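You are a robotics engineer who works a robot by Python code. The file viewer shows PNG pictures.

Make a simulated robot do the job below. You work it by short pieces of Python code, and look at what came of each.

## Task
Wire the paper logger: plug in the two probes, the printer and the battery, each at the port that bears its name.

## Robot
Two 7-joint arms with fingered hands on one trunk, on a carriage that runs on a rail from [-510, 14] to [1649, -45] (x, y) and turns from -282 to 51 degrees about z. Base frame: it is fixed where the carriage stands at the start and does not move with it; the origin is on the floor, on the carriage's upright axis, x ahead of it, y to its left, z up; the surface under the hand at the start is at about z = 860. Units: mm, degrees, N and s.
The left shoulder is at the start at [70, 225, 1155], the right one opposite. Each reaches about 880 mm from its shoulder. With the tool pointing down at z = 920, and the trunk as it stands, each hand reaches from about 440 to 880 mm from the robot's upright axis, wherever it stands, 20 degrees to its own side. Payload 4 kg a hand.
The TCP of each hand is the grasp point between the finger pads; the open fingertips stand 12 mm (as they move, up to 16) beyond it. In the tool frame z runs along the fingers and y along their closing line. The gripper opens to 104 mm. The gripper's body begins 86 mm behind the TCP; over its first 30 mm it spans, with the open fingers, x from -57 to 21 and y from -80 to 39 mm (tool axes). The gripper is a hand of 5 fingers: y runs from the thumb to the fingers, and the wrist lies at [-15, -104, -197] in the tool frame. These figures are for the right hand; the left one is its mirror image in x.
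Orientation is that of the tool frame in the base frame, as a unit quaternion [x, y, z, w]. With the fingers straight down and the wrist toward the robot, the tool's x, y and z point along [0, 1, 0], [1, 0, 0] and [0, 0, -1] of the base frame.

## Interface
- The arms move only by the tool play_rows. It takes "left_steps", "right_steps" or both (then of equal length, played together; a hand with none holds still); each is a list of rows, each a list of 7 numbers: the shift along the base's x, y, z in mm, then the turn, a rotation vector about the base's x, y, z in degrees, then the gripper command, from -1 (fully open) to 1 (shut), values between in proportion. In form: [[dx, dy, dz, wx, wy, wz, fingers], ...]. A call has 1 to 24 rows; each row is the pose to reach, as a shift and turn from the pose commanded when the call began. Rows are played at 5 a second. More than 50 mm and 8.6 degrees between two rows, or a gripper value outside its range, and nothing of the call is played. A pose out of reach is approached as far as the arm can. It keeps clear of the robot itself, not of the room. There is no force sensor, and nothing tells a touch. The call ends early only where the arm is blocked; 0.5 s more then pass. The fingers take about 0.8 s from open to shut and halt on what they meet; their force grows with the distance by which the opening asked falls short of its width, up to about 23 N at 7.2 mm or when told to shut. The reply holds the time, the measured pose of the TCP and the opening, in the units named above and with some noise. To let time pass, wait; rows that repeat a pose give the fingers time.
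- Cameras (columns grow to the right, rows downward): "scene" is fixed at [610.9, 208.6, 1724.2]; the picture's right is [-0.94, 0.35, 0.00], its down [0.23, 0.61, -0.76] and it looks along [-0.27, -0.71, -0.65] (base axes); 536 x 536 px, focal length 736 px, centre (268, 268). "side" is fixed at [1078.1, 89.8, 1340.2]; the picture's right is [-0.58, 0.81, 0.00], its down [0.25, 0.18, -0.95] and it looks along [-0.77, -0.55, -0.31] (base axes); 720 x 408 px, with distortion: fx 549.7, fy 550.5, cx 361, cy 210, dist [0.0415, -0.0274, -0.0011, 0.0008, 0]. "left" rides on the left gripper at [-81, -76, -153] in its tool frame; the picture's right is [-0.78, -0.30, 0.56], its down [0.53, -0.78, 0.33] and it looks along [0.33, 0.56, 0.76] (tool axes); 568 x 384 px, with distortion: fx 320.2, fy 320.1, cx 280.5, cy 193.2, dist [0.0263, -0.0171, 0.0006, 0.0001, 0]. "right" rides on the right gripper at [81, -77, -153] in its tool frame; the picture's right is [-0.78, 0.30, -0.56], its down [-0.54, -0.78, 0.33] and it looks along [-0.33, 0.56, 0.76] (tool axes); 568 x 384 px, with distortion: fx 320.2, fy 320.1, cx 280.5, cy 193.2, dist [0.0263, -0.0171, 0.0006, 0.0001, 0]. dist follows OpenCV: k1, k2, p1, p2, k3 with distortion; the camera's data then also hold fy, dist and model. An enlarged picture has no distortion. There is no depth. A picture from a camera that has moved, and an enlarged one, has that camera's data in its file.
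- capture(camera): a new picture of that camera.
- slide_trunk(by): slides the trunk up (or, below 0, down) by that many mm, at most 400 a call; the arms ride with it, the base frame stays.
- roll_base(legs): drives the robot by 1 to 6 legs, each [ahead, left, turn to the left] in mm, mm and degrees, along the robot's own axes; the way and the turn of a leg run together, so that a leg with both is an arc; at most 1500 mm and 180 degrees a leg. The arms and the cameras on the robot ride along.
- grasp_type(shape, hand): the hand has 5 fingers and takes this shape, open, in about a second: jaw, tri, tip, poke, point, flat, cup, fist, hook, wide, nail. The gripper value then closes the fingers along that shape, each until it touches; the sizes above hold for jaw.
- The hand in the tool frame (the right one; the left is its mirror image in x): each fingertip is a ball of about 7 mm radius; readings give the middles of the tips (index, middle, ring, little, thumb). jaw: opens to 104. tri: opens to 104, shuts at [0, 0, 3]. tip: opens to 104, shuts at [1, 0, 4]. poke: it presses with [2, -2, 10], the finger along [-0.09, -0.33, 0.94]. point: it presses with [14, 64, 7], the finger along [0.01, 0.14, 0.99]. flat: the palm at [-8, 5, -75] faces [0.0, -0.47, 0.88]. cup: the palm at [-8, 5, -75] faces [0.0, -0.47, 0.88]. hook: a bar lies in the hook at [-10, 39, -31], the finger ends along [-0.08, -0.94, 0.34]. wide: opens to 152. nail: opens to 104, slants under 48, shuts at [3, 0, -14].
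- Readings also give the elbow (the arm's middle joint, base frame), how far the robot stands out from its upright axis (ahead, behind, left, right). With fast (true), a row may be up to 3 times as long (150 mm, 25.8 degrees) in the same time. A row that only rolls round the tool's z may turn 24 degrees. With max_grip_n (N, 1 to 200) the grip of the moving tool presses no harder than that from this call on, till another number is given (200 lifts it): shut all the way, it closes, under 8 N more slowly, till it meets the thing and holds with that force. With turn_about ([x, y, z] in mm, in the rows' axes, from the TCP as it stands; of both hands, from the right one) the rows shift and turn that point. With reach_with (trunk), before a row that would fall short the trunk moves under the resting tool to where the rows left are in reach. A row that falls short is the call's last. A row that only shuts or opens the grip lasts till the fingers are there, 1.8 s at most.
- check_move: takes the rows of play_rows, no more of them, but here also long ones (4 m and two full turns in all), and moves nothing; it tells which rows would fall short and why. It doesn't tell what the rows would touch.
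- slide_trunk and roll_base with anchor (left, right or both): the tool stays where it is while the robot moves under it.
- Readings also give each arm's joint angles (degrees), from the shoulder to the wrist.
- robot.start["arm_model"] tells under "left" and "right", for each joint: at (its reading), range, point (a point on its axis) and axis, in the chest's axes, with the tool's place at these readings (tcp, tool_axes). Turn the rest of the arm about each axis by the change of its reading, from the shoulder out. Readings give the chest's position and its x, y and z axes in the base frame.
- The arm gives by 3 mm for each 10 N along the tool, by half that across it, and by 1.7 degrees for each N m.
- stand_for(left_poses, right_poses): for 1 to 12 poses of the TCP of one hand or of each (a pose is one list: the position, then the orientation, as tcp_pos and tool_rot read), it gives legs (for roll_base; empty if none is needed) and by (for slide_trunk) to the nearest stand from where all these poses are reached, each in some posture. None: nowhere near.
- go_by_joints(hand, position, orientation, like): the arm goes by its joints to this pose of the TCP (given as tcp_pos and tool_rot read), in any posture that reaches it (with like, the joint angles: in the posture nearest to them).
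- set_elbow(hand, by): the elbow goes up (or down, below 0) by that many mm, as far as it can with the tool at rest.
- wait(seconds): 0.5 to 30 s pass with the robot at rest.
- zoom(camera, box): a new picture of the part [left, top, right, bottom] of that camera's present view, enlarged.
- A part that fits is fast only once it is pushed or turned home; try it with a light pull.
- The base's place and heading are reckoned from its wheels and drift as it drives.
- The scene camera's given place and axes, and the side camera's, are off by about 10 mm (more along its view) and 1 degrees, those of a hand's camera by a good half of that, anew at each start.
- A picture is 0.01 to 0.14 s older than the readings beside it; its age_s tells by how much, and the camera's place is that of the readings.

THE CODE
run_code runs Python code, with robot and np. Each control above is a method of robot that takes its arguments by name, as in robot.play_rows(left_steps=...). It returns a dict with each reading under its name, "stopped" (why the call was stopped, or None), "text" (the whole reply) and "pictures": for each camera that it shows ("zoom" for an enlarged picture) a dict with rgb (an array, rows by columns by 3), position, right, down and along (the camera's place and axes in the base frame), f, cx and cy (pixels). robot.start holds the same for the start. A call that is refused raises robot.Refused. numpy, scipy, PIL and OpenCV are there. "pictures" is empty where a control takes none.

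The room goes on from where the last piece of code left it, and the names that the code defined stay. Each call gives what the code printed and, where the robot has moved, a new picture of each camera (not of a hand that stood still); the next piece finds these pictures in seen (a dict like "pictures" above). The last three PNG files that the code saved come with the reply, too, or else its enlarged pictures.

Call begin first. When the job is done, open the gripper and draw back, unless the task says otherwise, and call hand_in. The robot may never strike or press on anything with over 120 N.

Request:
begin()

```text
The code runs in /workdir/runs/start0.
time_s: 0.0
left_tcp_pos: [624.1, -4.0, 1172.4]
left_tool_rot: [0.708, 0.707, 0.0, 0.0]
left_opening: 103.2
left_shape: jaw
left_fingertips: [[-5.5, 58.0, 3.0], [11.2, 59.1, 3.8], [28.2, 59.8, -0.5], [42.2, 57.3, -18.5], [-0.3, -59.7, 2.7]]
left_joint angles: [84.8, -1.0, -39.0, 76.7, 30.1, -114.4, 42.6]
left_elbow: [411.9, 204.3, 1139.6]
right_tcp_pos: [355.1, -461.7, 1146.5]
right_tool_rot: [0.707, 0.707, 0.0, -0.001]
right_opening: 103.5
right_shape: jaw
right_fingertips: [[6.6, 58.0, 2.8], [-12.0, 58.4, 5.0], [-28.3, 58.9, 0.2], [-42.8, 58.4, -18.7], [0.1, -59.1, 1.7]]
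right_joint angles: [4.2, 74.3, 50.7, 120.3, 86.7, -111.1, 19.0]
right_elbow: [89.0, -557.1, 1082.2]
trunk travel left (down, up): [-650.0, 290.0]
robot x, y, heading: [2.4, 1.1, 0.1]
stands out: [1872.0, 734.0, 289.0, 624.0]
chest position: [0.3, 0.0, 1155.7]
chest axes: [[1.0, 0.0, 0.0], [0.0, 1.0, 0.0], [0.0, 0.0, 1.0]]
at 0 s; pictures: scene, right, left, side
```

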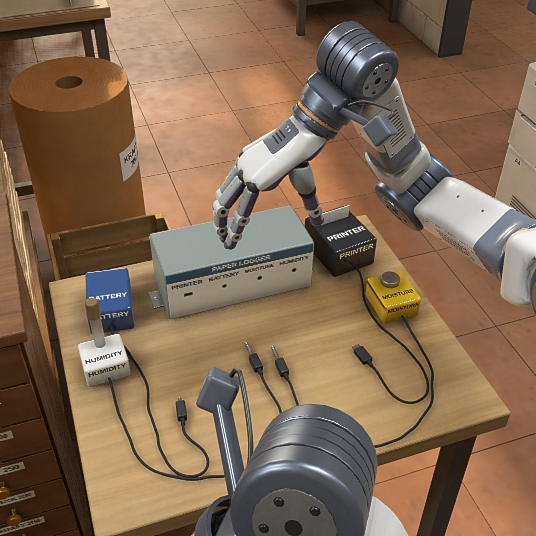

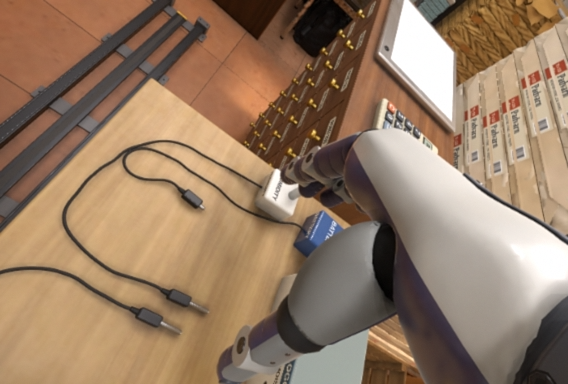

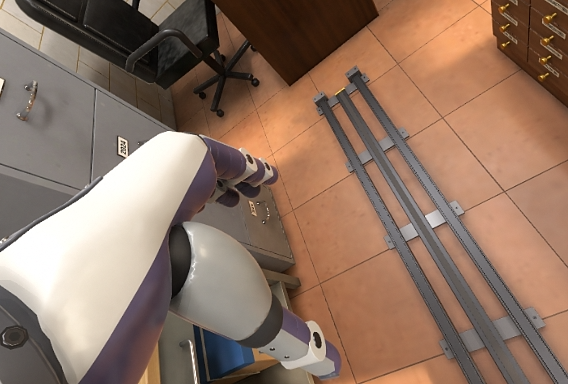

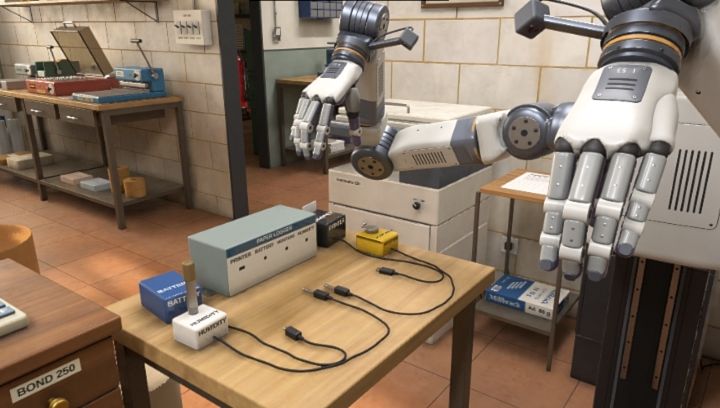

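```python
import json
print(robot.start.keys())
print(json.dumps(robot.start['arm_model'], default=str))
for k,v in robot.start['pictures'].items():
    print(k, {a:b for a,b in v.items() if a!='rgb'})
z1=robot.zoom(camera='scene', box=[140,200,330,340])
z2=robot.zoom(camera='scene', box=[60,300,280,500])
z3=robot.zoom(camera='scene', box=[230,260,450,480])
print({a:b for a,b in z1['pictures']['zoom'].items() if a!='rgb'})
print(z1['text'])
```

```text
dict_keys(['stopped', 'text', 'time_s', 'left_tcp_pos', 'left_tool_rot', 'left_opening', 'left_shape', 'left_fingertips', 'left_joint angles', 'left_elbow', 'right_tcp_pos', 'right_tool_rot', 'right_opening', 'right_shape', 'right_fingertips', 'right_joint angles', 'right_elbow', 'trunk travel left (down, up)', 'robot x, y, heading', 'stands out', 'chest position', 'chest axes', 'pictures', 'arm_model'])
{"left": {"at": [84.78, -1.03, -39.03, 76.71, 30.12, -114.42, 42.65], "range": [[-66.0, 170.0], [-23.0, 147.0], [-147.0, 147.0], [2.0, 144.0], [-164.0, 164.0], [-115.0, 115.0], [-172.0, 172.0]], "point": [[70.0, 155.0, 0.0], [70.0, 225.0, 0.0], [171.5, 223.1, -9.3], [409.7, 206.3, -15.4], [458.2, 145.6, 54.3], [520.5, 11.4, 213.8], [553.6, 11.4, 169.9]], "axis": [[0.0, -1.0, 0.0], [0.0909, 0.0, 0.9959], [-0.9957, 0.018, 0.0909], [-0.0712, -0.7767, -0.6259], [-0.2866, 0.6169, -0.733], [-0.541, -0.7357, -0.4076], [-0.6014, -0.0004, 0.7989]], "slides": [false, false, false, false, false, false, false], "tcp": [624.9, -3.5, 16.5], "tool_axes": [[-0.0004, 1.0, 0.0002], [1.0, 0.0004, -0.0005], [-0.0005, 0.0002, -1.0]]}, "right": {"at": [4.24, 74.25, 50.73, 120.25, 86.73, -111.11, 19.0], "range": [[-66.0, 170.0], [-23.0, 147.0], [-147.0, 147.0], [2.0, 144.0], [-164.0, 164.0], [-115.0, 115.0], [-172.0, 172.0]], "point": [[70.0, -155.0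, 0.0], [70.0, -225.0, 0.0], [72.0, -323.2, -27.6], [88.3, -556.5, -76.2], [144.4, -544.1, 10.9], [250.5, -478.1, 189.0], [283.6, -478.1, 145.1]], "axis": [[0.0, -1.0, 0.0], [-0.9973, 0.0, -0.074], [0.0201, -0.9625, -0.2707], [-0.8171, -0.1718, 0.5504], [0.4876, 0.3034, 0.8186], [0.2606, -0.9455, 0.1953], [0.6017, 0.0009, -0.7987]], "slides": [false, false, false, false, false, false, false], "tcp": [354.9, -462.9, -8.2], "tool_axes": [[-0.0005, 1.0, 0.0007], [1.0, 0.0005, -0.0001], [-0.0001, 0.0007, -1.0]]}}
scene {'position': array([ 610.9,  208.6, 1724.2]), 'right': array([-0.9357,  0.3527,  0.    ]), 'down': array([ 0.2298,  0.6098, -0.7585]), 'along': array([-0.2675, -0.7098, -0.6516]), 'f': 736.3, 'cx': 268.0, 'cy': 268.0, 'age_s': 0.096}
right {'position': array([ 278.9, -381.2, 1301.6]), 'right': array([ 0.296 , -0.7758,  0.5572]), 'down': array([-0.7762, -0.5353, -0.333 ]), 'along': array([ 0.5567, -0.3339, -0.7607]), 'f': 320.2, 'cx': 280.5, 'cy': 193.2, 'fy': 320.1, 'dist': array([ 0.0263, -0.0171,  0.0006,  0.0001,  0.    ]), 'model': 'radial', 'age_s': 0.067}
left {'position': array([ 548.6,  -85.5, 1324.2]), 'right': array([-0.2965, -0.776 , -0.5566]), 'down': array([-0.7777,  0.5345, -0.3309]), 'along': array([ 0.5544,  0.3348, -0.762 ]), 'f': 320.2, 'cx': 280.5, 'cy': 193.2, 'fy': 320.1, 'dist': array([ 0.0263, -0.0171,  0.0006,  0.0001,  0.    ]), 'model': 'radial', 'age_s': 0.072}
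side {'position': array([1078.1,   89.8, 1340.2]), 'right': array([-0.5807,  0.8141,  0.    ]), 'down': array([ 0.2534,  0.1808, -0.9503]), 'along': array([-0.7737, -0.5519, -0.3113]), 'f': 549.7, 'cx': 361.0, 'cy': 210.0, 'fy': 550.5, 'dist': array([ 0.0415, -0.0274, -0.0011,  0.0008,  0.    ]), 'model': 'radial', 'age_s': 0.071}
{'position': array([ 610.9,  208.6, 1724.2]), 'right': array([-0.9357,  0.3527,  0.    ]), 'down': array([ 0.2298,  0.6098, -0.7585]), 'along': array([-0.2675, -0.7098, -0.6516]), 'f': 2077.2, 'cx': 361.1, 'cy': 262.4, 'age_s': 0.096}
2.82 times; it has an f, cx and cy of its own
at 0 s; pictures: 002_zoom.png, 003_zoom.png, 004_zoom.png
```

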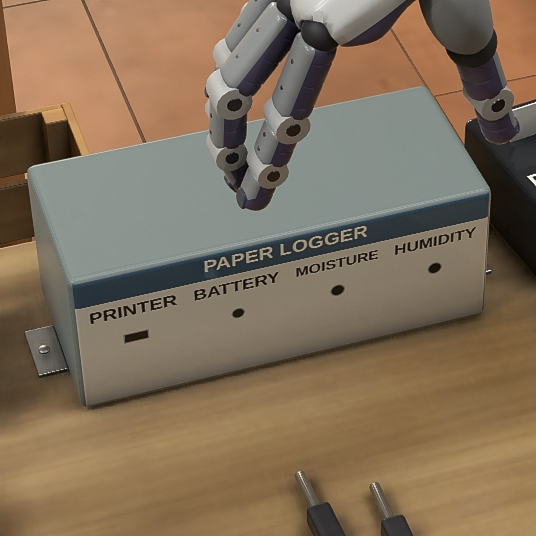

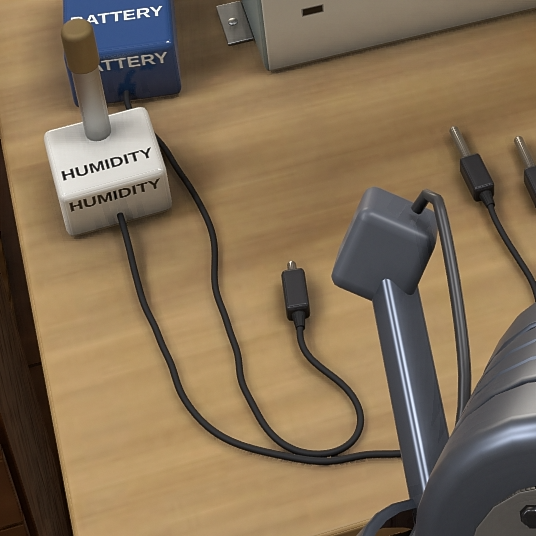

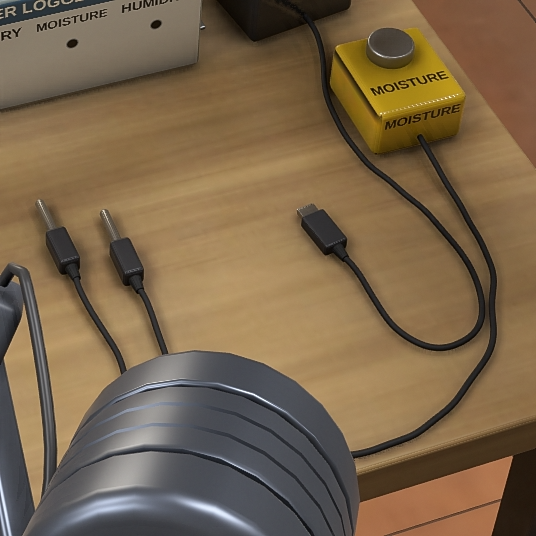

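```python
z4=robot.zoom(camera='side', box=[160,190,480,390])
z5=robot.zoom(camera='right', box=[0,120,330,350])
z6=robot.zoom(camera='side', box=[180,195,340,305])
```

```text
at 0 s; pictures: 005_zoom.png, 006_zoom.png, 007_zoom.png
```

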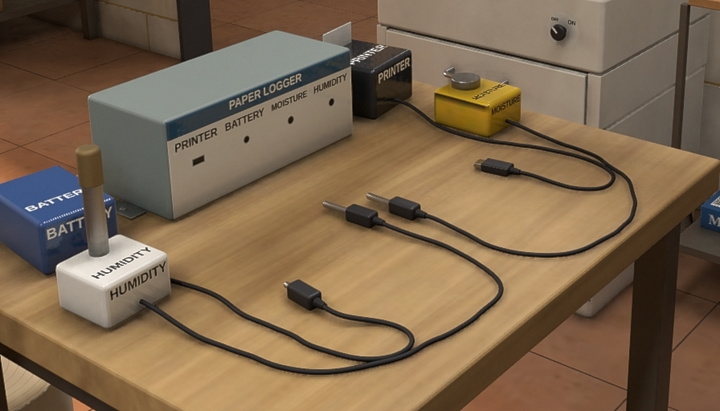

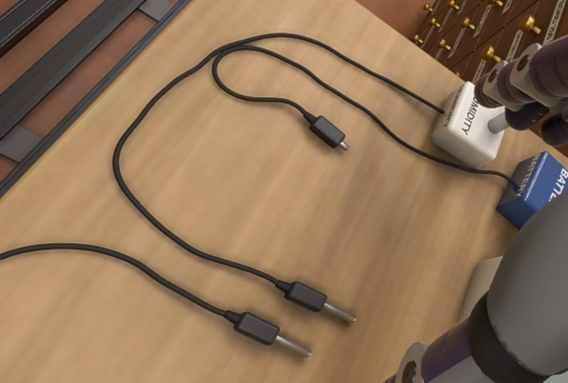

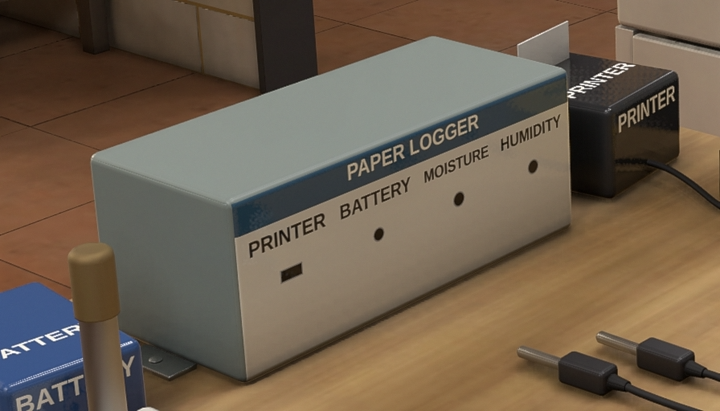

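```python
import cv2
from PIL import Image
from scipy.spatial.transform import Rotation as Rot
np.set_printoptions(precision=2, suppress=True, linewidth=150)
def ray(p,u,v):
    fx=p['f']; fy=p.get('fy',fx)
    if 'dist' in p and p['dist'] is not None:
        K=np.array([[fx,0,p['cx']],[0,fy,p['cy']],[0,0,1.]])
        x,y=cv2.undistortPoints(np.array([[[u,v]]],float),K,np.array(p['dist'],float))[0,0]
    else:
        x=(u-p['cx'])/fx; y=(v-p['cy'])/fy
    d=np.array(p['right'])*x+np.array(p['down'])*y+np.array(p['along'])
    return np.array(p['position'],float), d/np.linalg.norm(d)
def proj(p,X):
    X=np.array(X,float)-np.array(p['position'])
    x=X@np.array(p['right']); y=X@np.array(p['down']); z=X@np.array(p['along'])
    x/=z;y/=z
    if 'dist' in p and p['dist'] is not None:
        k1,k2,p1,p2,k3=p['dist']; r2=x*x+y*y; s=1+k1*r2+k2*r2*r2+k3*r2**3
        x,y=x*s+2*p1*x*y+p2*(r2+2*x*x), y*s+p1*(r2+2*y*y)+2*p2*x*y
    return np.array([p['f']*x+p['cx'], p.get('fy',p['f'])*y+p['cy']]).T
def tri(obs):
    A=np.zeros((3,3)); b=np.zeros(3); rs=[ray(*o) for o in obs]
    for o,d in rs:
        M=np.eye(3)-np.outer(d,d); A+=M; b+=M@o
    X=np.linalg.solve(A,b)
    return X,[float(np.round(np.linalg.norm(np.cross(X-o,d)),1)) for o,d in rs]
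def onz(p,u,v,z):
    o,d=ray(p,u,v); return o+d*(z-o[2])/d[2]
Z=lambda r:r['pictures']['zoom']
P1,P2,P3,P4,P5,P6=[Z(z) for z in (z1,z2,z3,z4,z5,z6)]
for n,a,b in [('printer',(136,336),(291,272)),('batt',(238,313),(379,234)),('moist',(338,290),(459,199)),('hum',(434,268),(533,166)),('BL',(86,407),(246,382)),('BR',(483,313),(570,226)),('TL',(73,283),(232,205)),('TR',(490,192),(567,69)),('backTL',(29,168),(93,156)),('backTR',(424,87),(435,37))]:
    print(n,tri([(P1,*a),(P6,*b)]))
for n,o in [('humtip',[(P3,39,200),(P4,323,204),(P5,355,321)]),('moitip',[(P3,104,209),(P4,367,195),(P5,310,355)]),('humbody',[(P3,63,246),(P4,361,214),(P5,306,296)]),('moibody',[(P3,127,257),(P4,404,207),(P5,257,328)]),('batbody',[(P2,296,290),(P4,304,293),(P5,327,131)]),('battip',[(P2,292,262),(P4,284,284),(P5,347,149)]),('usbbody',[(P3,324,230),(P4,497,166)]),('usbtip',[(P3,305,207),(P4,476,163)])]:
    print(n,tri(o))
S0=robot.start['pictures']
for uv in [(50,283),(510,413),(366,216),(88,536)]: print(onz(S0['scene'],*uv,860))
```

```text
printer (array([ 419.93, -664.03,  906.02]), [2.4, 2.4])
batt (array([ 358.59, -661.92,  906.35]), [2.3, 2.3])
moist (array([ 296.64, -660.97,  906.13]), [2.1, 2.1])
hum (array([ 236.25, -658.43,  907.28]), [1.8, 1.8])
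BL (array([ 453.09, -666.81,  856.62]), [3.0, 3.0])
BR (array([ 200.6 , -662.  ,  856.46]), [1.9, 1.9])
TL (array([ 451.8 , -667.75,  953.22]), [2.9, 2.9])
TR (array([ 202.23, -658.71,  956.88]), [1.0, 1.0])
backTL (array([ 450.05, -777.41,  954.39]), [2.9, 2.9])
backTR (array([ 198.89, -768.96,  956.32]), [2.3, 2.3])
humtip (array([ 366.28, -545.43,  876.18]), [11.5, 8.6, 12.2])
moitip (array([ 330.73, -522.15,  878.28]), [11.1, 8.9, 11.7])
humbody (array([ 366.41, -499.62,  880.25]), [11.2, 9.2, 12.1])
moibody (array([ 332.55, -477.29,  880.55]), [10.9, 9.4, 11.4])
batbody (array([ 495.49, -452.11,  878.39]), [10.8, 8.6, 12.0])
battip (array([ 492.12, -475.63,  876.03]), [10.6, 9.0, 12.5])
usbbody (array([ 191.26, -478.34,  863.76]), [1.4, 1.4])
usbtip (array([ 192.61, -503.1 ,  861.16]), [1.5, 1.5])
[ 629.32 -830.18  860.  ]
[  39.3  -302.59  860.  ]
[  20.92 -811.51  860.  ]
[ 652.72 -326.18  860.  ]
at 0 s; pictures: none, as the robot has not moved
```

```python
def show(r,keys=None):
    for k,v in r.items():
        if k in('pictures','text','arm_model'): continue
        if keys is None or any(s in k for s in keys): print(k,v)
def sv(p,name):
    Image.fromarray(np.asarray(p['rgb']).astype(np.uint8)).save(name)
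ims=[]
for sh in ['tri','tip','nail']:
    r=robot.grasp_type(shape=sh,hand='right'); show(r,['right_finger','right_open','right_shape','right_tcp'])
    for g in [0.3,0.7]:
        r=robot.play_rows(right_steps=[[0,0,0,0,0,0,g]]*3); show(r,['right_finger','right_open','time'])
    a=Z(robot.zoom(camera='side',box=[270,30,420,190]))['rgb']; b=Z(robot.zoom(camera='scene',box=[190,100,350,270]))['rgb']; c=robot.capture(camera='right')['pictures']['right']['rgb']
    H=max(a.shape[0],b.shape[0],c.shape[0])
    Image.fromarray(np.hstack([np.pad(i,((0,H-i.shape[0]),(0,0),(0,0))) for i in (a,b,c)]).astype(np.uint8)).save(f'shape_{sh}.png')
```

```text
right_tcp_pos [355.0, -461.7, 1146.5]
right_opening 102.0
right_shape tri
right_fingertips [[8.5, 57.8, 2.8], [-9.1, 60.0, 4.4], [-25.1, -8.3, -49.6], [-35.9, -9.3, -55.4], [0.1, -59.1, 1.7]]
time_s 2.9
right_opening 34.7
right_fingertips [[7.7, 24.4, 4.3], [-9.4, 24.7, 3.0], [-24.6, -7.8, -55.6], [-36.8, -8.1, -62.6], [0.1, -25.9, 3.1]]
time_s 4.2
right_opening 16.0
right_fingertips [[8.9, 13.9, 4.3], [-9.0, 14.5, 3.9], [-24.6, -7.8, -55.6], [-36.9, -7.8, -62.1], [0.0, -15.3, 3.0]]
right_tcp_pos [355.1, -461.7, 1146.5]
right_opening 96.5
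right_shape tip
right_fingertips [[1.3, 56.5, 3.2], [-8.3, -3.8, -42.1], [-24.6, -7.8, -55.6], [-36.9, -7.8, -62.1], [0.0, -59.3, 2.1]]
time_s 7.1
right_opening 36.3
right_fingertips [[0.2, 25.0, 3.8], [-8.6, -4.5, -46.6], [-24.6, -7.8, -55.6], [-36.8, -7.8, -60.9], [0.1, -25.1, 3.4]]
time_s 8.9
right_opening 15.6
right_fingertips [[0.7, 13.7, 3.4], [-8.8, -5.0, -48.4], [-25.1, -6.3, -56.2], [-36.3, -8.2, -64.3], [-0.4, -14.5, 3.0]]
right_tcp_pos [355.1, -461.7, 1146.5]
right_opening 96.1
right_shape nail
right_fingertips [[-0.5, 56.4, 3.0], [-8.1, -4.1, -47.0], [-25.4, -6.4, -54.8], [-36.9, -7.7, -62.7], [-0.7, -58.8, 2.3]]
time_s 11.9
right_opening 36.6
right_fingertips [[2.1, 24.8, -14.3], [-9.3, -3.4, -47.4], [-25.4, -6.4, -54.8], [-35.5, -8.2, -61.9], [1.3, -26.5, -15.8]]
time_s 13.7
right_opening 16.3
right_fingertips [[2.7, 14.5, -14.6], [-8.9, -4.0, -47.7], [-25.4, -6.4, -54.8], [-36.7, -7.8, -61.8], [2.0, -16.8, -15.2]]
at 14 s; pictures: scene, right, side, shape_tri.png, shape_tip.png, shape_nail.png
```

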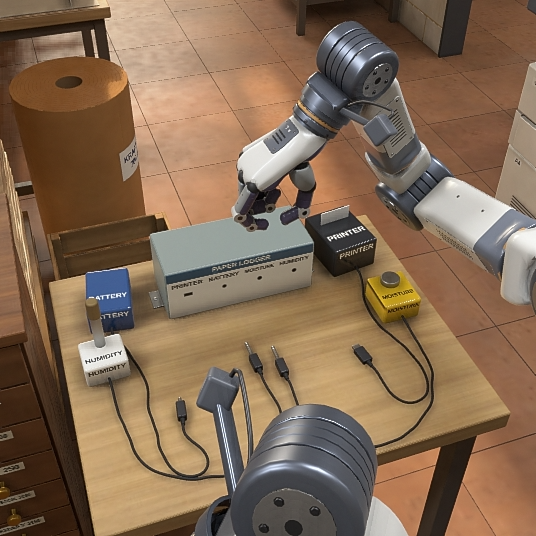

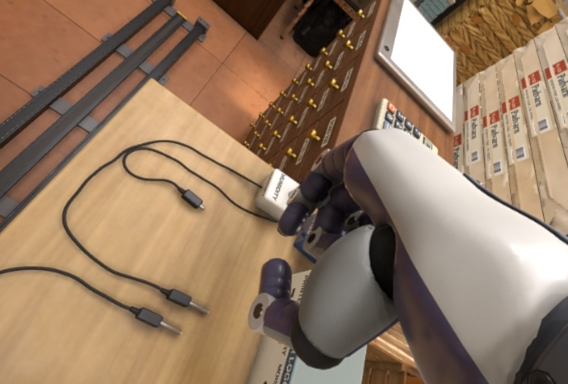

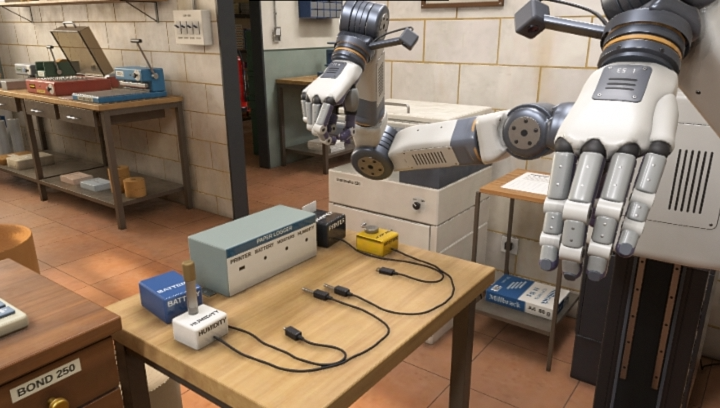

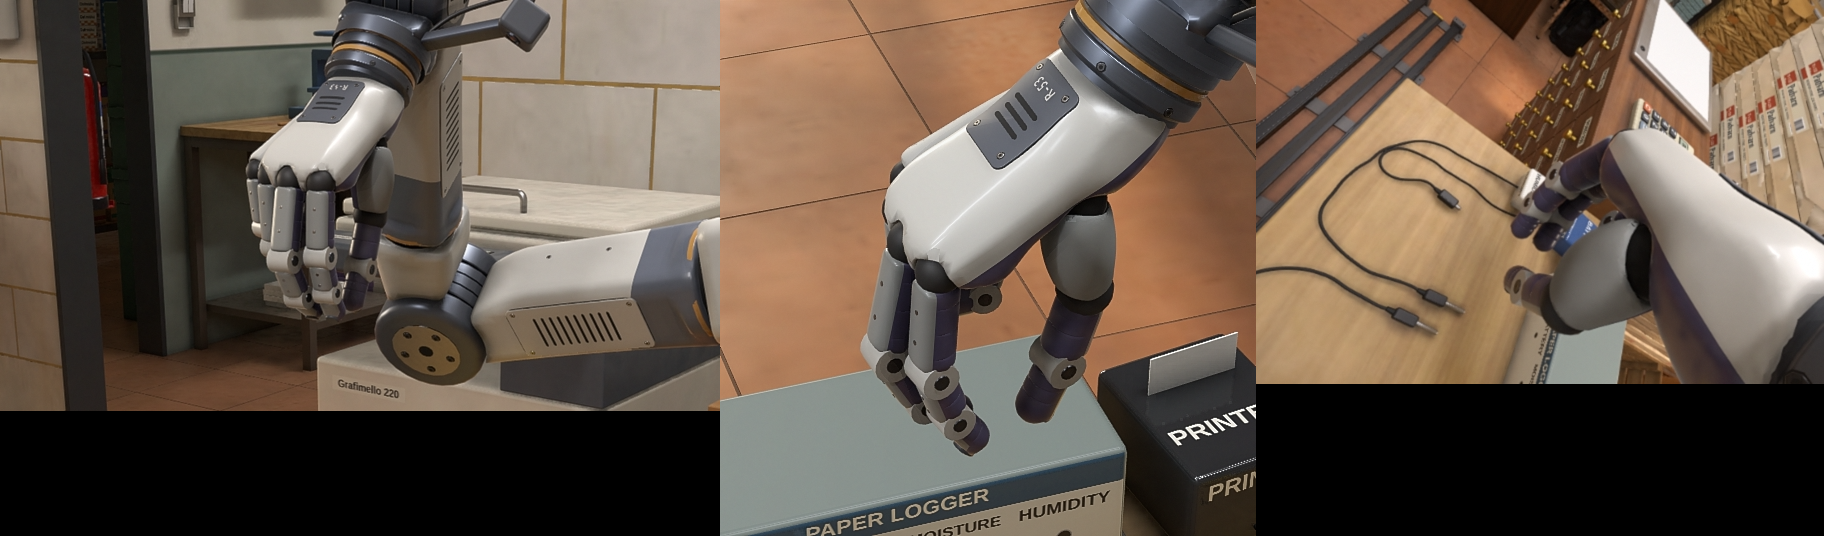

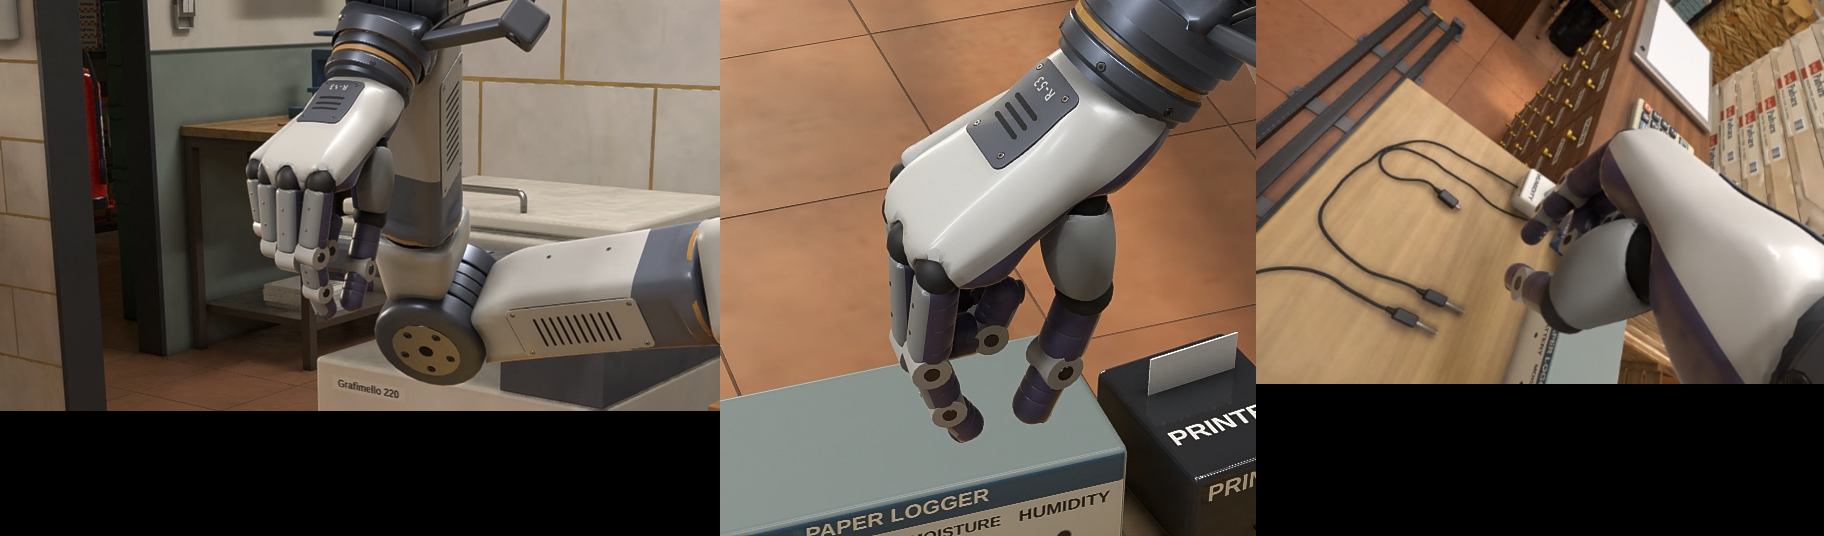

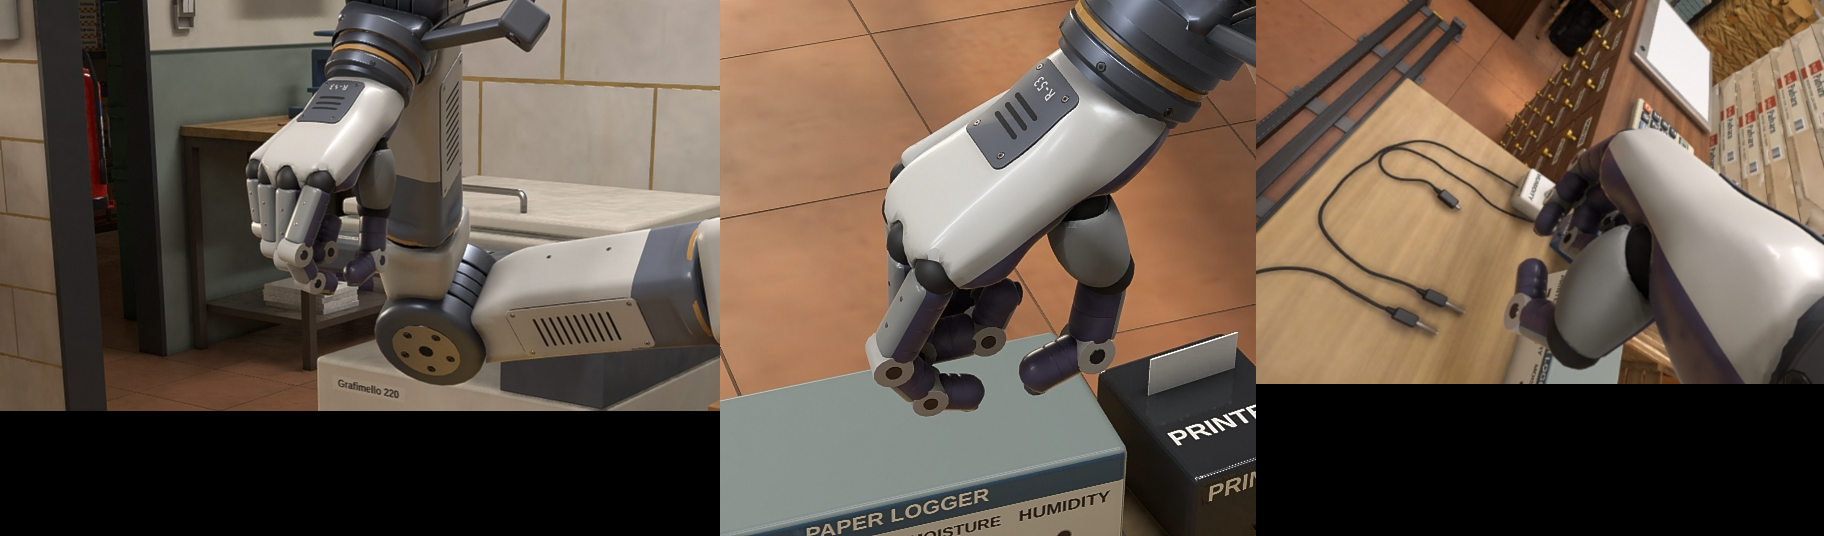

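```python
from scipy.optimize import least_squares
AM=robot.start['arm_model']
def fk(hand,q):
    m=AM[hand]; R=np.eye(3); t=np.zeros(3); pts=[]
    for i in range(7):
        a=np.array(m['axis'][i]); a/=np.linalg.norm(a); p=np.array(m['point'][i])
        pts.append(R@p+t)
        Ri=Rot.from_rotvec(a*np.radians(q[i]-m['at'][i])).as_matrix()
        t=t+R@(p-Ri@p); R=R@Ri
    return R@np.array(m['tcp'])+t, R@np.array(m['tool_axes']).T, pts
def ik(hand,pos,Rm,base,n=12,q0=None):
    # base=(x,y,heading,chest z)
    Rb=Rot.from_euler('z',base[2],degrees=True).as_matrix(); c=np.array([base[0],base[1],base[3]])
    p=Rb.T@(np.array(pos)-c); Rt=Rb.T@Rm
    rg=np.array(AM[hand]['range']); mid=rg.mean(1); half=(rg[:,1]-rg[:,0])/2
    def res(q):
        a,b,_=fk(hand,q)
        return np.r_[a-p, 300*Rot.from_matrix(b@Rt.T).as_rotvec(), 1.0*((q-mid)/half)**3]
    out=[]; rs=np.random.RandomState(0)
    for k in range(n):
        s=least_squares(res, q0 if (q0 is not None and k==0) else mid+half*rs.uniform(-.7,.7,7), bounds=(rg[:,0],rg[:,1]),max_nfev=60)
        if np.linalg.norm(s.fun[:6])<1: out.append((s.cost,s.x,Rb@fk(hand,s.x)[2][3]+c))
    out.sort(key=lambda x:x[0]); return out
RA=np.array([[0,1,0],[1,0,0],[0,0,-1.]]).T
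for base in [(150,-4,-90,1250),(250,-7,-90,1250),(100,-3,-70,1250)]:
    print(base)
    for pos in [(332,-477,866),(191,-478,866),(495,-452,866),(236,-640,906),(420,-640,906)]:
        o=ik('left',pos,RA,base,n=5)
        print(pos, (o[0][1].round(0),o[0][2].round(0)) if o else None)
```

```text
(150, -4, -90, 1250)
(332, -477, 866) (array([  90.,   22., -124.,  100., -103.,   94.,   -9.]), array([ 487., -395., 1239.]))
(191, -478, 866) (array([  88.,    0., -120.,   84.,  -93.,   96.,   -5.]), array([ 359., -413., 1225.]))
(495, -452, 866) (array([  84.,   52., -117.,  111., -122.,   96.,  -23.]), array([ 632., -295., 1218.]))
(236, -640, 906) (array([  85.,   -2., -113.,   48., -102.,   98.,  -39.]), array([ 344., -411., 1211.]))
(420, -640, 906) (array([  88.,   24., -115.,   67., -108.,   92.,  -43.]), array([ 495., -392., 1231.]))
(250, -7, -90, 1250)
(332, -477, 866) (array([  89.,    6., -122.,   90.,  -95.,   95.,   -5.]), array([ 495., -417., 1233.]))
(191, -478, 866) (array([  81.,  -15., -115.,   65.,  -94.,  102.,   -9.]), array([ 372., -397., 1194.]))
(495, -452, 866) (array([  89.,   34., -124.,  109., -110.,   95.,   -9.]), array([ 652., -367., 1235.]))
(236, -640, 906) None
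(420, -640, 906) (array([  88.,   11., -116.,   61., -102.,   95.,  -38.]), array([ 521., -414., 1229.]))
(100, -3, -70, 1250)
(332, -477, 866) (array([  87.,    4., -120.,   84., -107.,   93.,  -25.]), array([ 459., -308., 1224.]))
(191, -478, 866) (array([  81.,  -15., -115.,   70., -104.,  100.,  -22.]), array([ 346., -327., 1193.]))
(495, -452, 866) (array([  86.,   28., -118.,   92., -120.,   89.,  -37.]), array([ 577., -230., 1222.]))
(236, -640, 906) None
(420, -640, 906) (array([ 75.,  -8., -85.,  28.,  42., -91., 109.]), array([ 384., -318., 1164.]))
at 14 s; pictures: none, as the robot has not moved
```

```python
r=robot.grasp_type(shape='tri',hand='left')
r=robot.grasp_type(shape='tip',hand='right')
r=robot.slide_trunk(by=130); show(r,['stopped','chest'])
r=robot.roll_base(legs=[[90,0,0],[0,0,-90]]); show(r)
last=r
```

```text
stopped None
chest position [0.4, -0.6, 1287.6]
chest axes [[1.0, 0.0, -0.0003], [0.0, 1.0, 0.0001], [0.0003, -0.0001, 1.0]]
stopped None
time_s 22.7
left_tcp_pos [83.1, -628.2, 1302.3]
left_tool_rot [1.0, -0.004, 0.001, -0.001]
left_opening 101.9
left_shape tri
left_fingertips [[-10.0, 58.2, 3.4], [8.6, 58.8, 4.2], [24.6, -8.5, -55.9], [35.9, -9.7, -62.5], [0.1, -59.5, 2.4]]
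left_joint angles [84.5, -1.0, -39.0, 76.9, 29.9, -114.4, 42.6]
left_elbow [294.3, -416.5, 1268.8]
right_tcp_pos [-374.8, -353.1, 1277.0]
right_tool_rot [1.0, -0.004, 0.001, 0.001]
right_opening 100.6
right_shape tip
right_fingertips [[-0.6, 55.9, 2.7], [-8.9, -4.0, -47.7], [-25.4, -6.4, -54.8], [-36.7, -7.8, -61.8], [0.5, -58.8, 2.3]]
right_joint angles [3.8, 73.9, 51.0, 120.5, 86.5, -111.1, 18.9]
right_elbow [-465.3, -88.9, 1211.4]
trunk travel left (down, up) [-782.0, 158.0]
robot x, y, heading [92.2, 3.7, -90.4]
stands out [701.0, 228.0, 1780.0, 824.0]
chest position [90.5, -2.5, 1287.4]
chest axes [[-0.0071, -1.0, 0.0002], [1.0, -0.0071, 0.0005], [-0.0005, 0.0002, 1.0]]
at 23 s; pictures: scene, right, left, side
```

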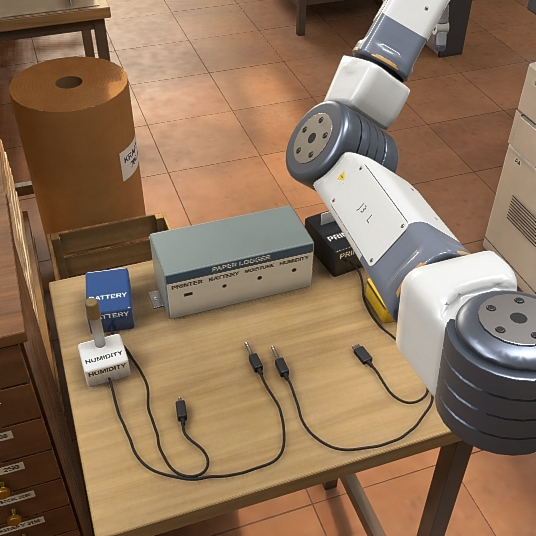

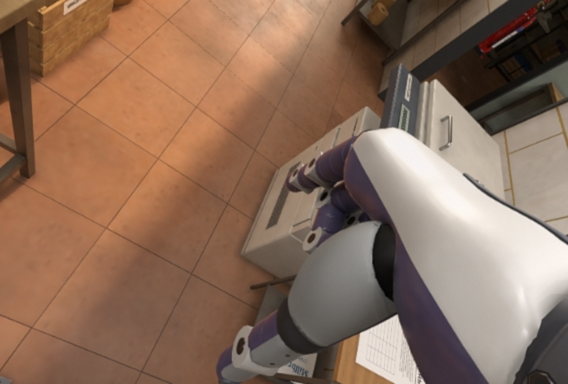

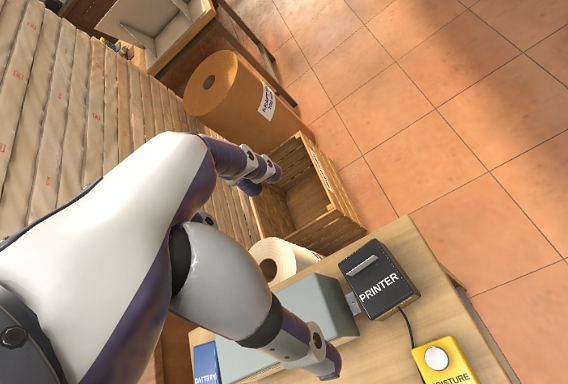

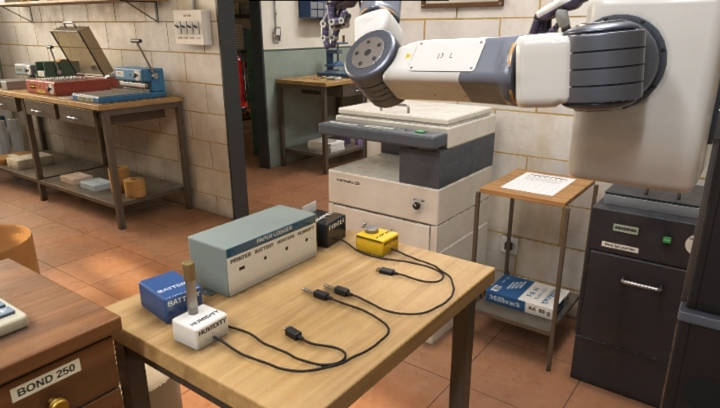

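```python
zz=robot.zoom(camera='scene',box=[120,390,240,500]); sv(Z(zz),'touch.png')
BASE=(90.5,-2.5,-90.4,1287)
o=ik('left',(340,-490,1060),RA,BASE,n=8)
for c in o: print(c[0].round(2),c[1].round(0),c[2].round(0))
q=[c for c in o if c[1][5]>0][0][1]
r=robot.go_by_joints(hand='left',position=[340,-490,1060],orientation=list(Rot.from_matrix(RA).as_quat()),like=list(q)); show(r,['stopped','left','chest p'])
last=r
```

```text
0.43 [ 114.   35. -126.  110.  -91.   99.  -21.] [ 494. -343. 1394.]
0.74 [ 113.   36. -124.  110.   88. -100.  159.] [ 498. -344. 1386.]
0.74 [ 113.   36. -124.  110.   88. -100.  159.] [ 498. -344. 1386.]
1.43 [-63. 147.  50. 110.  91. -95. 159.] [ 485. -343. 1409.]
stopped None
left_tcp_pos [339.3, -490.3, 1061.7]
left_tool_rot [0.706, 0.708, -0.002, -0.001]
left_opening 101.9
left_shape tri
left_fingertips [[-10.0, 58.2, 3.4], [8.6, 58.8, 4.2], [24.6, -8.5, -55.9], [35.9, -9.7, -62.5], [0.1, -59.5, 2.4]]
left_joint angles [113.0, 35.5, -124.2, 110.4, -92.0, 99.5, -20.7]
left_elbow [498.5, -341.4, 1387.4]
trunk travel left (down, up) [-782.0, 158.0]
chest position [91.0, -2.8, 1286.9]
at 28 s; pictures: scene, left, side, touch.png
```

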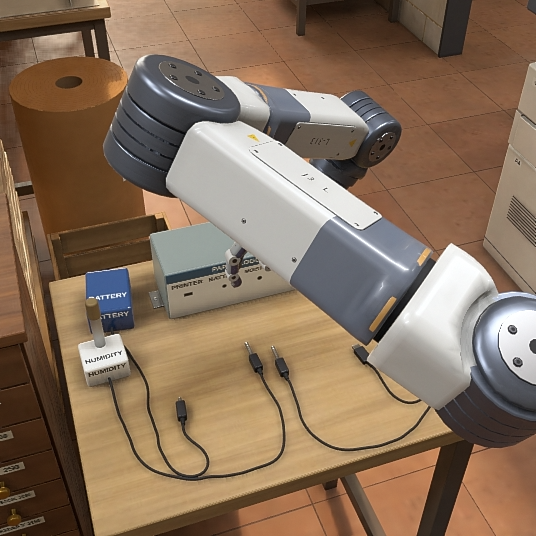

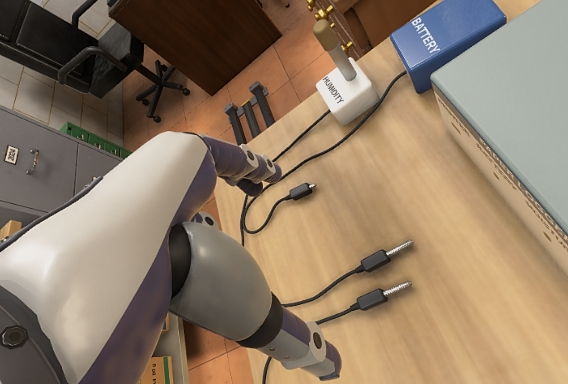

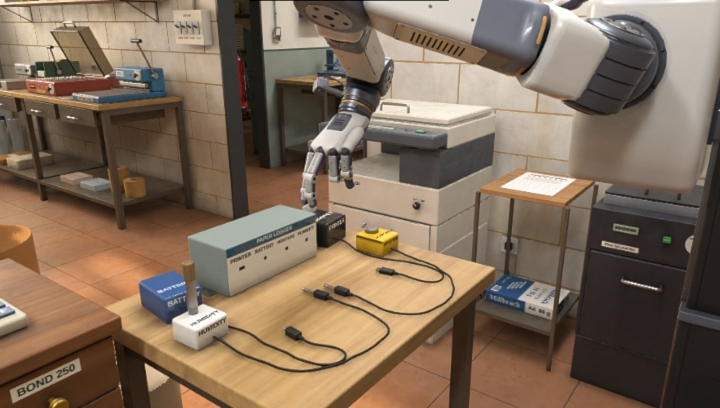

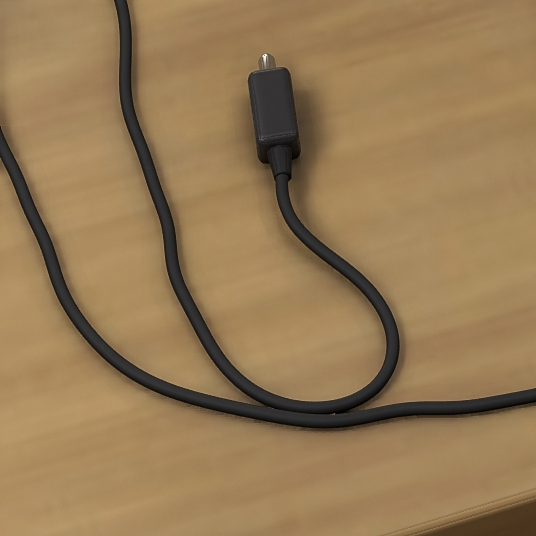

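```python
import time
cmd={'left':[np.array([340,-490,1060.]),RA.copy()], 'right':[np.array([-374.8,-353.1,1277.0]),Rot.from_quat([1.0,-0.004,0.001,0.001]).as_matrix()]}
grip={'left':-1.0,'right':-1.0}
def meas(r,h): return np.array(r[h+'_tcp_pos']), Rot.from_quat(r[h+'_tool_rot']).as_matrix()
def rv(v): return Rot.from_rotvec(np.radians(v)).as_matrix()
def rows_to(h,pos,R,g,step,astep,hold):
    p0,R0=cmd[h]; d=np.array(pos,float)-p0; w=np.degrees(Rot.from_matrix(R@R0.T).as_rotvec())
    n=max(1,int(np.ceil(max(np.linalg.norm(d)/step,np.linalg.norm(w)/astep))))
    rows=[[*(d*k/n),*(w*k/n),g] for k in range(1,n+1)]
    return rows+[rows[-1]]*hold
def move(h,pos=None,R=None,g=None,step=30,astep=6,hold=1,quiet=False,**kw):
    global last
    pos=cmd[h][0] if pos is None else np.array(pos,float); R=cmd[h][1] if R is None else R
    if g is not None: grip[h]=g
    while True:
        rows=rows_to(h,pos,R,grip[h],step,astep,hold); part=[[float(x) for x in row] for row in rows[:24]]
        r=robot.play_rows(**{h+'_steps':part},**kw); last=r
        cmd[h]=[cmd[h][0]+np.array(part[-1][:3]), rv(part[-1][3:6])@cmd[h][1]]
        if r['stopped'] or len(rows)-hold<=24: break
    p,Rm=meas(r,h); e=p-cmd[h][0]; ea=np.degrees(Rot.from_matrix(Rm@cmd[h][1].T).as_rotvec())
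    if not quiet or r['stopped']: print(h,'at',p,'err',e,ea,'open',r[h+'_opening'],'stopped',r['stopped'])
    if r['stopped']:
        print(r['text']); cmd[h]=[p,Rm]; raise RuntimeError('stopped')
    return r
def goj(h,pos,R,like=None):
    global last
    kw={} if like is None else {'like':[float(x) for x in like]}
    r=robot.go_by_joints(hand=h,position=[float(x) for x in pos],orientation=[float(x) for x in Rot.from_matrix(R).as_quat()],**kw); last=r
    cmd[h]=[np.array(pos,float),R.copy()]; print(h,r[h+'_tcp_pos'],r[h+'_joint angles'],r['stopped']); return r
for i in range(4):
    c=robot.capture(camera='left'); p=c['pictures']['left']; print(p['position'],np.round(np.array(p['along'])*1000,1),np.round(np.array(p['right'])*1000,1))
print(c.keys())
views=[]
def snap(h):
    c=robot.capture(camera=h); p=c['pictures'][h]; p=dict(p); p['cam']=h; views.append(p); return p
snap('left')
for pos,w in [((340,-430,1030),(0,0,0)),((380,-420,1030),(0,0,-25)),((360,-450,1020),(-15,0,-45)),((330,-470,1020),(-25,0,-15)),((300,-470,1020),(0,20,-20)),((400,-450,1020),(0,-15,-10)),((340,-450,1020),(12,0,5))]:
    move('left',pos,rv(w)@RA,hold=2); snap('left'); print(last['left_joint angles'])
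def grid(ps,name,nc=3):
    ims=[np.asarray(p['rgb'] if isinstance(p,dict) else p).astype(np.uint8) for p in ps]
    H=max(i.shape[0] for i in ims); W=max(i.shape[1] for i in ims)
    ims=[np.pad(i,((0,H-i.shape[0]),(0,W-i.shape[1]),(0,0))) for i in ims]
    while len(ims)%nc: ims.append(np.zeros_like(ims[0]))
    Image.fromarray(np.vstack([np.hstack(ims[k:k+nc]) for k in range(0,len(ims),nc)])).save(name)
grid(views,'views.png')
```

```text
[ 264.8 -572.1 1211.8] [ 552.   333.9 -764. ] [-295.  -778.9 -553.5]
[ 264.8 -572.1 1211.8] [ 552.   333.9 -764. ] [-295.  -778.9 -553.5]
[ 264.8 -572.1 1211.8] [ 552.   333.9 -764. ] [-295.  -778.9 -553.5]
[ 264.8 -572.1 1211.8] [ 552.   333.9 -764. ] [-295.  -778.9 -553.5]
dict_keys(['stopped', 'text', 'taken', 'pictures'])
left at [ 337.6 -427.5 1030.8] err [-2.4  2.5  0.8] [0.   0.   0.24] open 101.9 stopped None
[110.7, 37.7, -125.5, 122.2, -93.9, 99.0, -9.6]
left at [ 378.8 -418.9 1030.6] err [-1.2  1.1  0.6] [ 0.13  0.22 -0.32] open 101.9 stopped None
[116.2, 50.3, -132.8, 134.2, -114.0, 93.7, -32.0]
left at [ 359.  -449.4 1019.3] err [-1.   0.6 -0.7] [-0.02 -0.02 -0.2 ] open 101.9 stopped None
[103.6, 61.0, -127.8, 140.3, -147.3, 88.1, -41.5]
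left at [ 329.2 -469.2 1019.7] err [-0.8  0.8 -0.3] [-0.04  0.17 -0.02] open 101.9 stopped None
[93.1, 45.7, -115.8, 132.9, -135.6, 106.5, -6.6]
left at [ 300.2 -468.4 1021.3] err [0.2 1.6 1.3] [-0.11 -0.09 -0.04] open 101.9 stopped None
[96.6, 50.5, -107.0, 120.4, -106.0, 89.2, -37.6]
left at [ 401.4 -448.7 1021.4] err [1.4 1.3 1.4] [ 0.02  0.03 -0.17] open 101.9 stopped None
[104.4, 40.7, -126.9, 121.4, -111.8, 110.4, -20.5]
left at [ 340.9 -448.5 1017.6] err [ 0.9  1.5 -2.4] [ 0.01  0.17 -0.03] open 101.9 stopped None
[102.9, 36.5, -119.3, 107.4, -87.4, 105.5, -21.1]
at 40 s; pictures: scene, left, side, views.png
```

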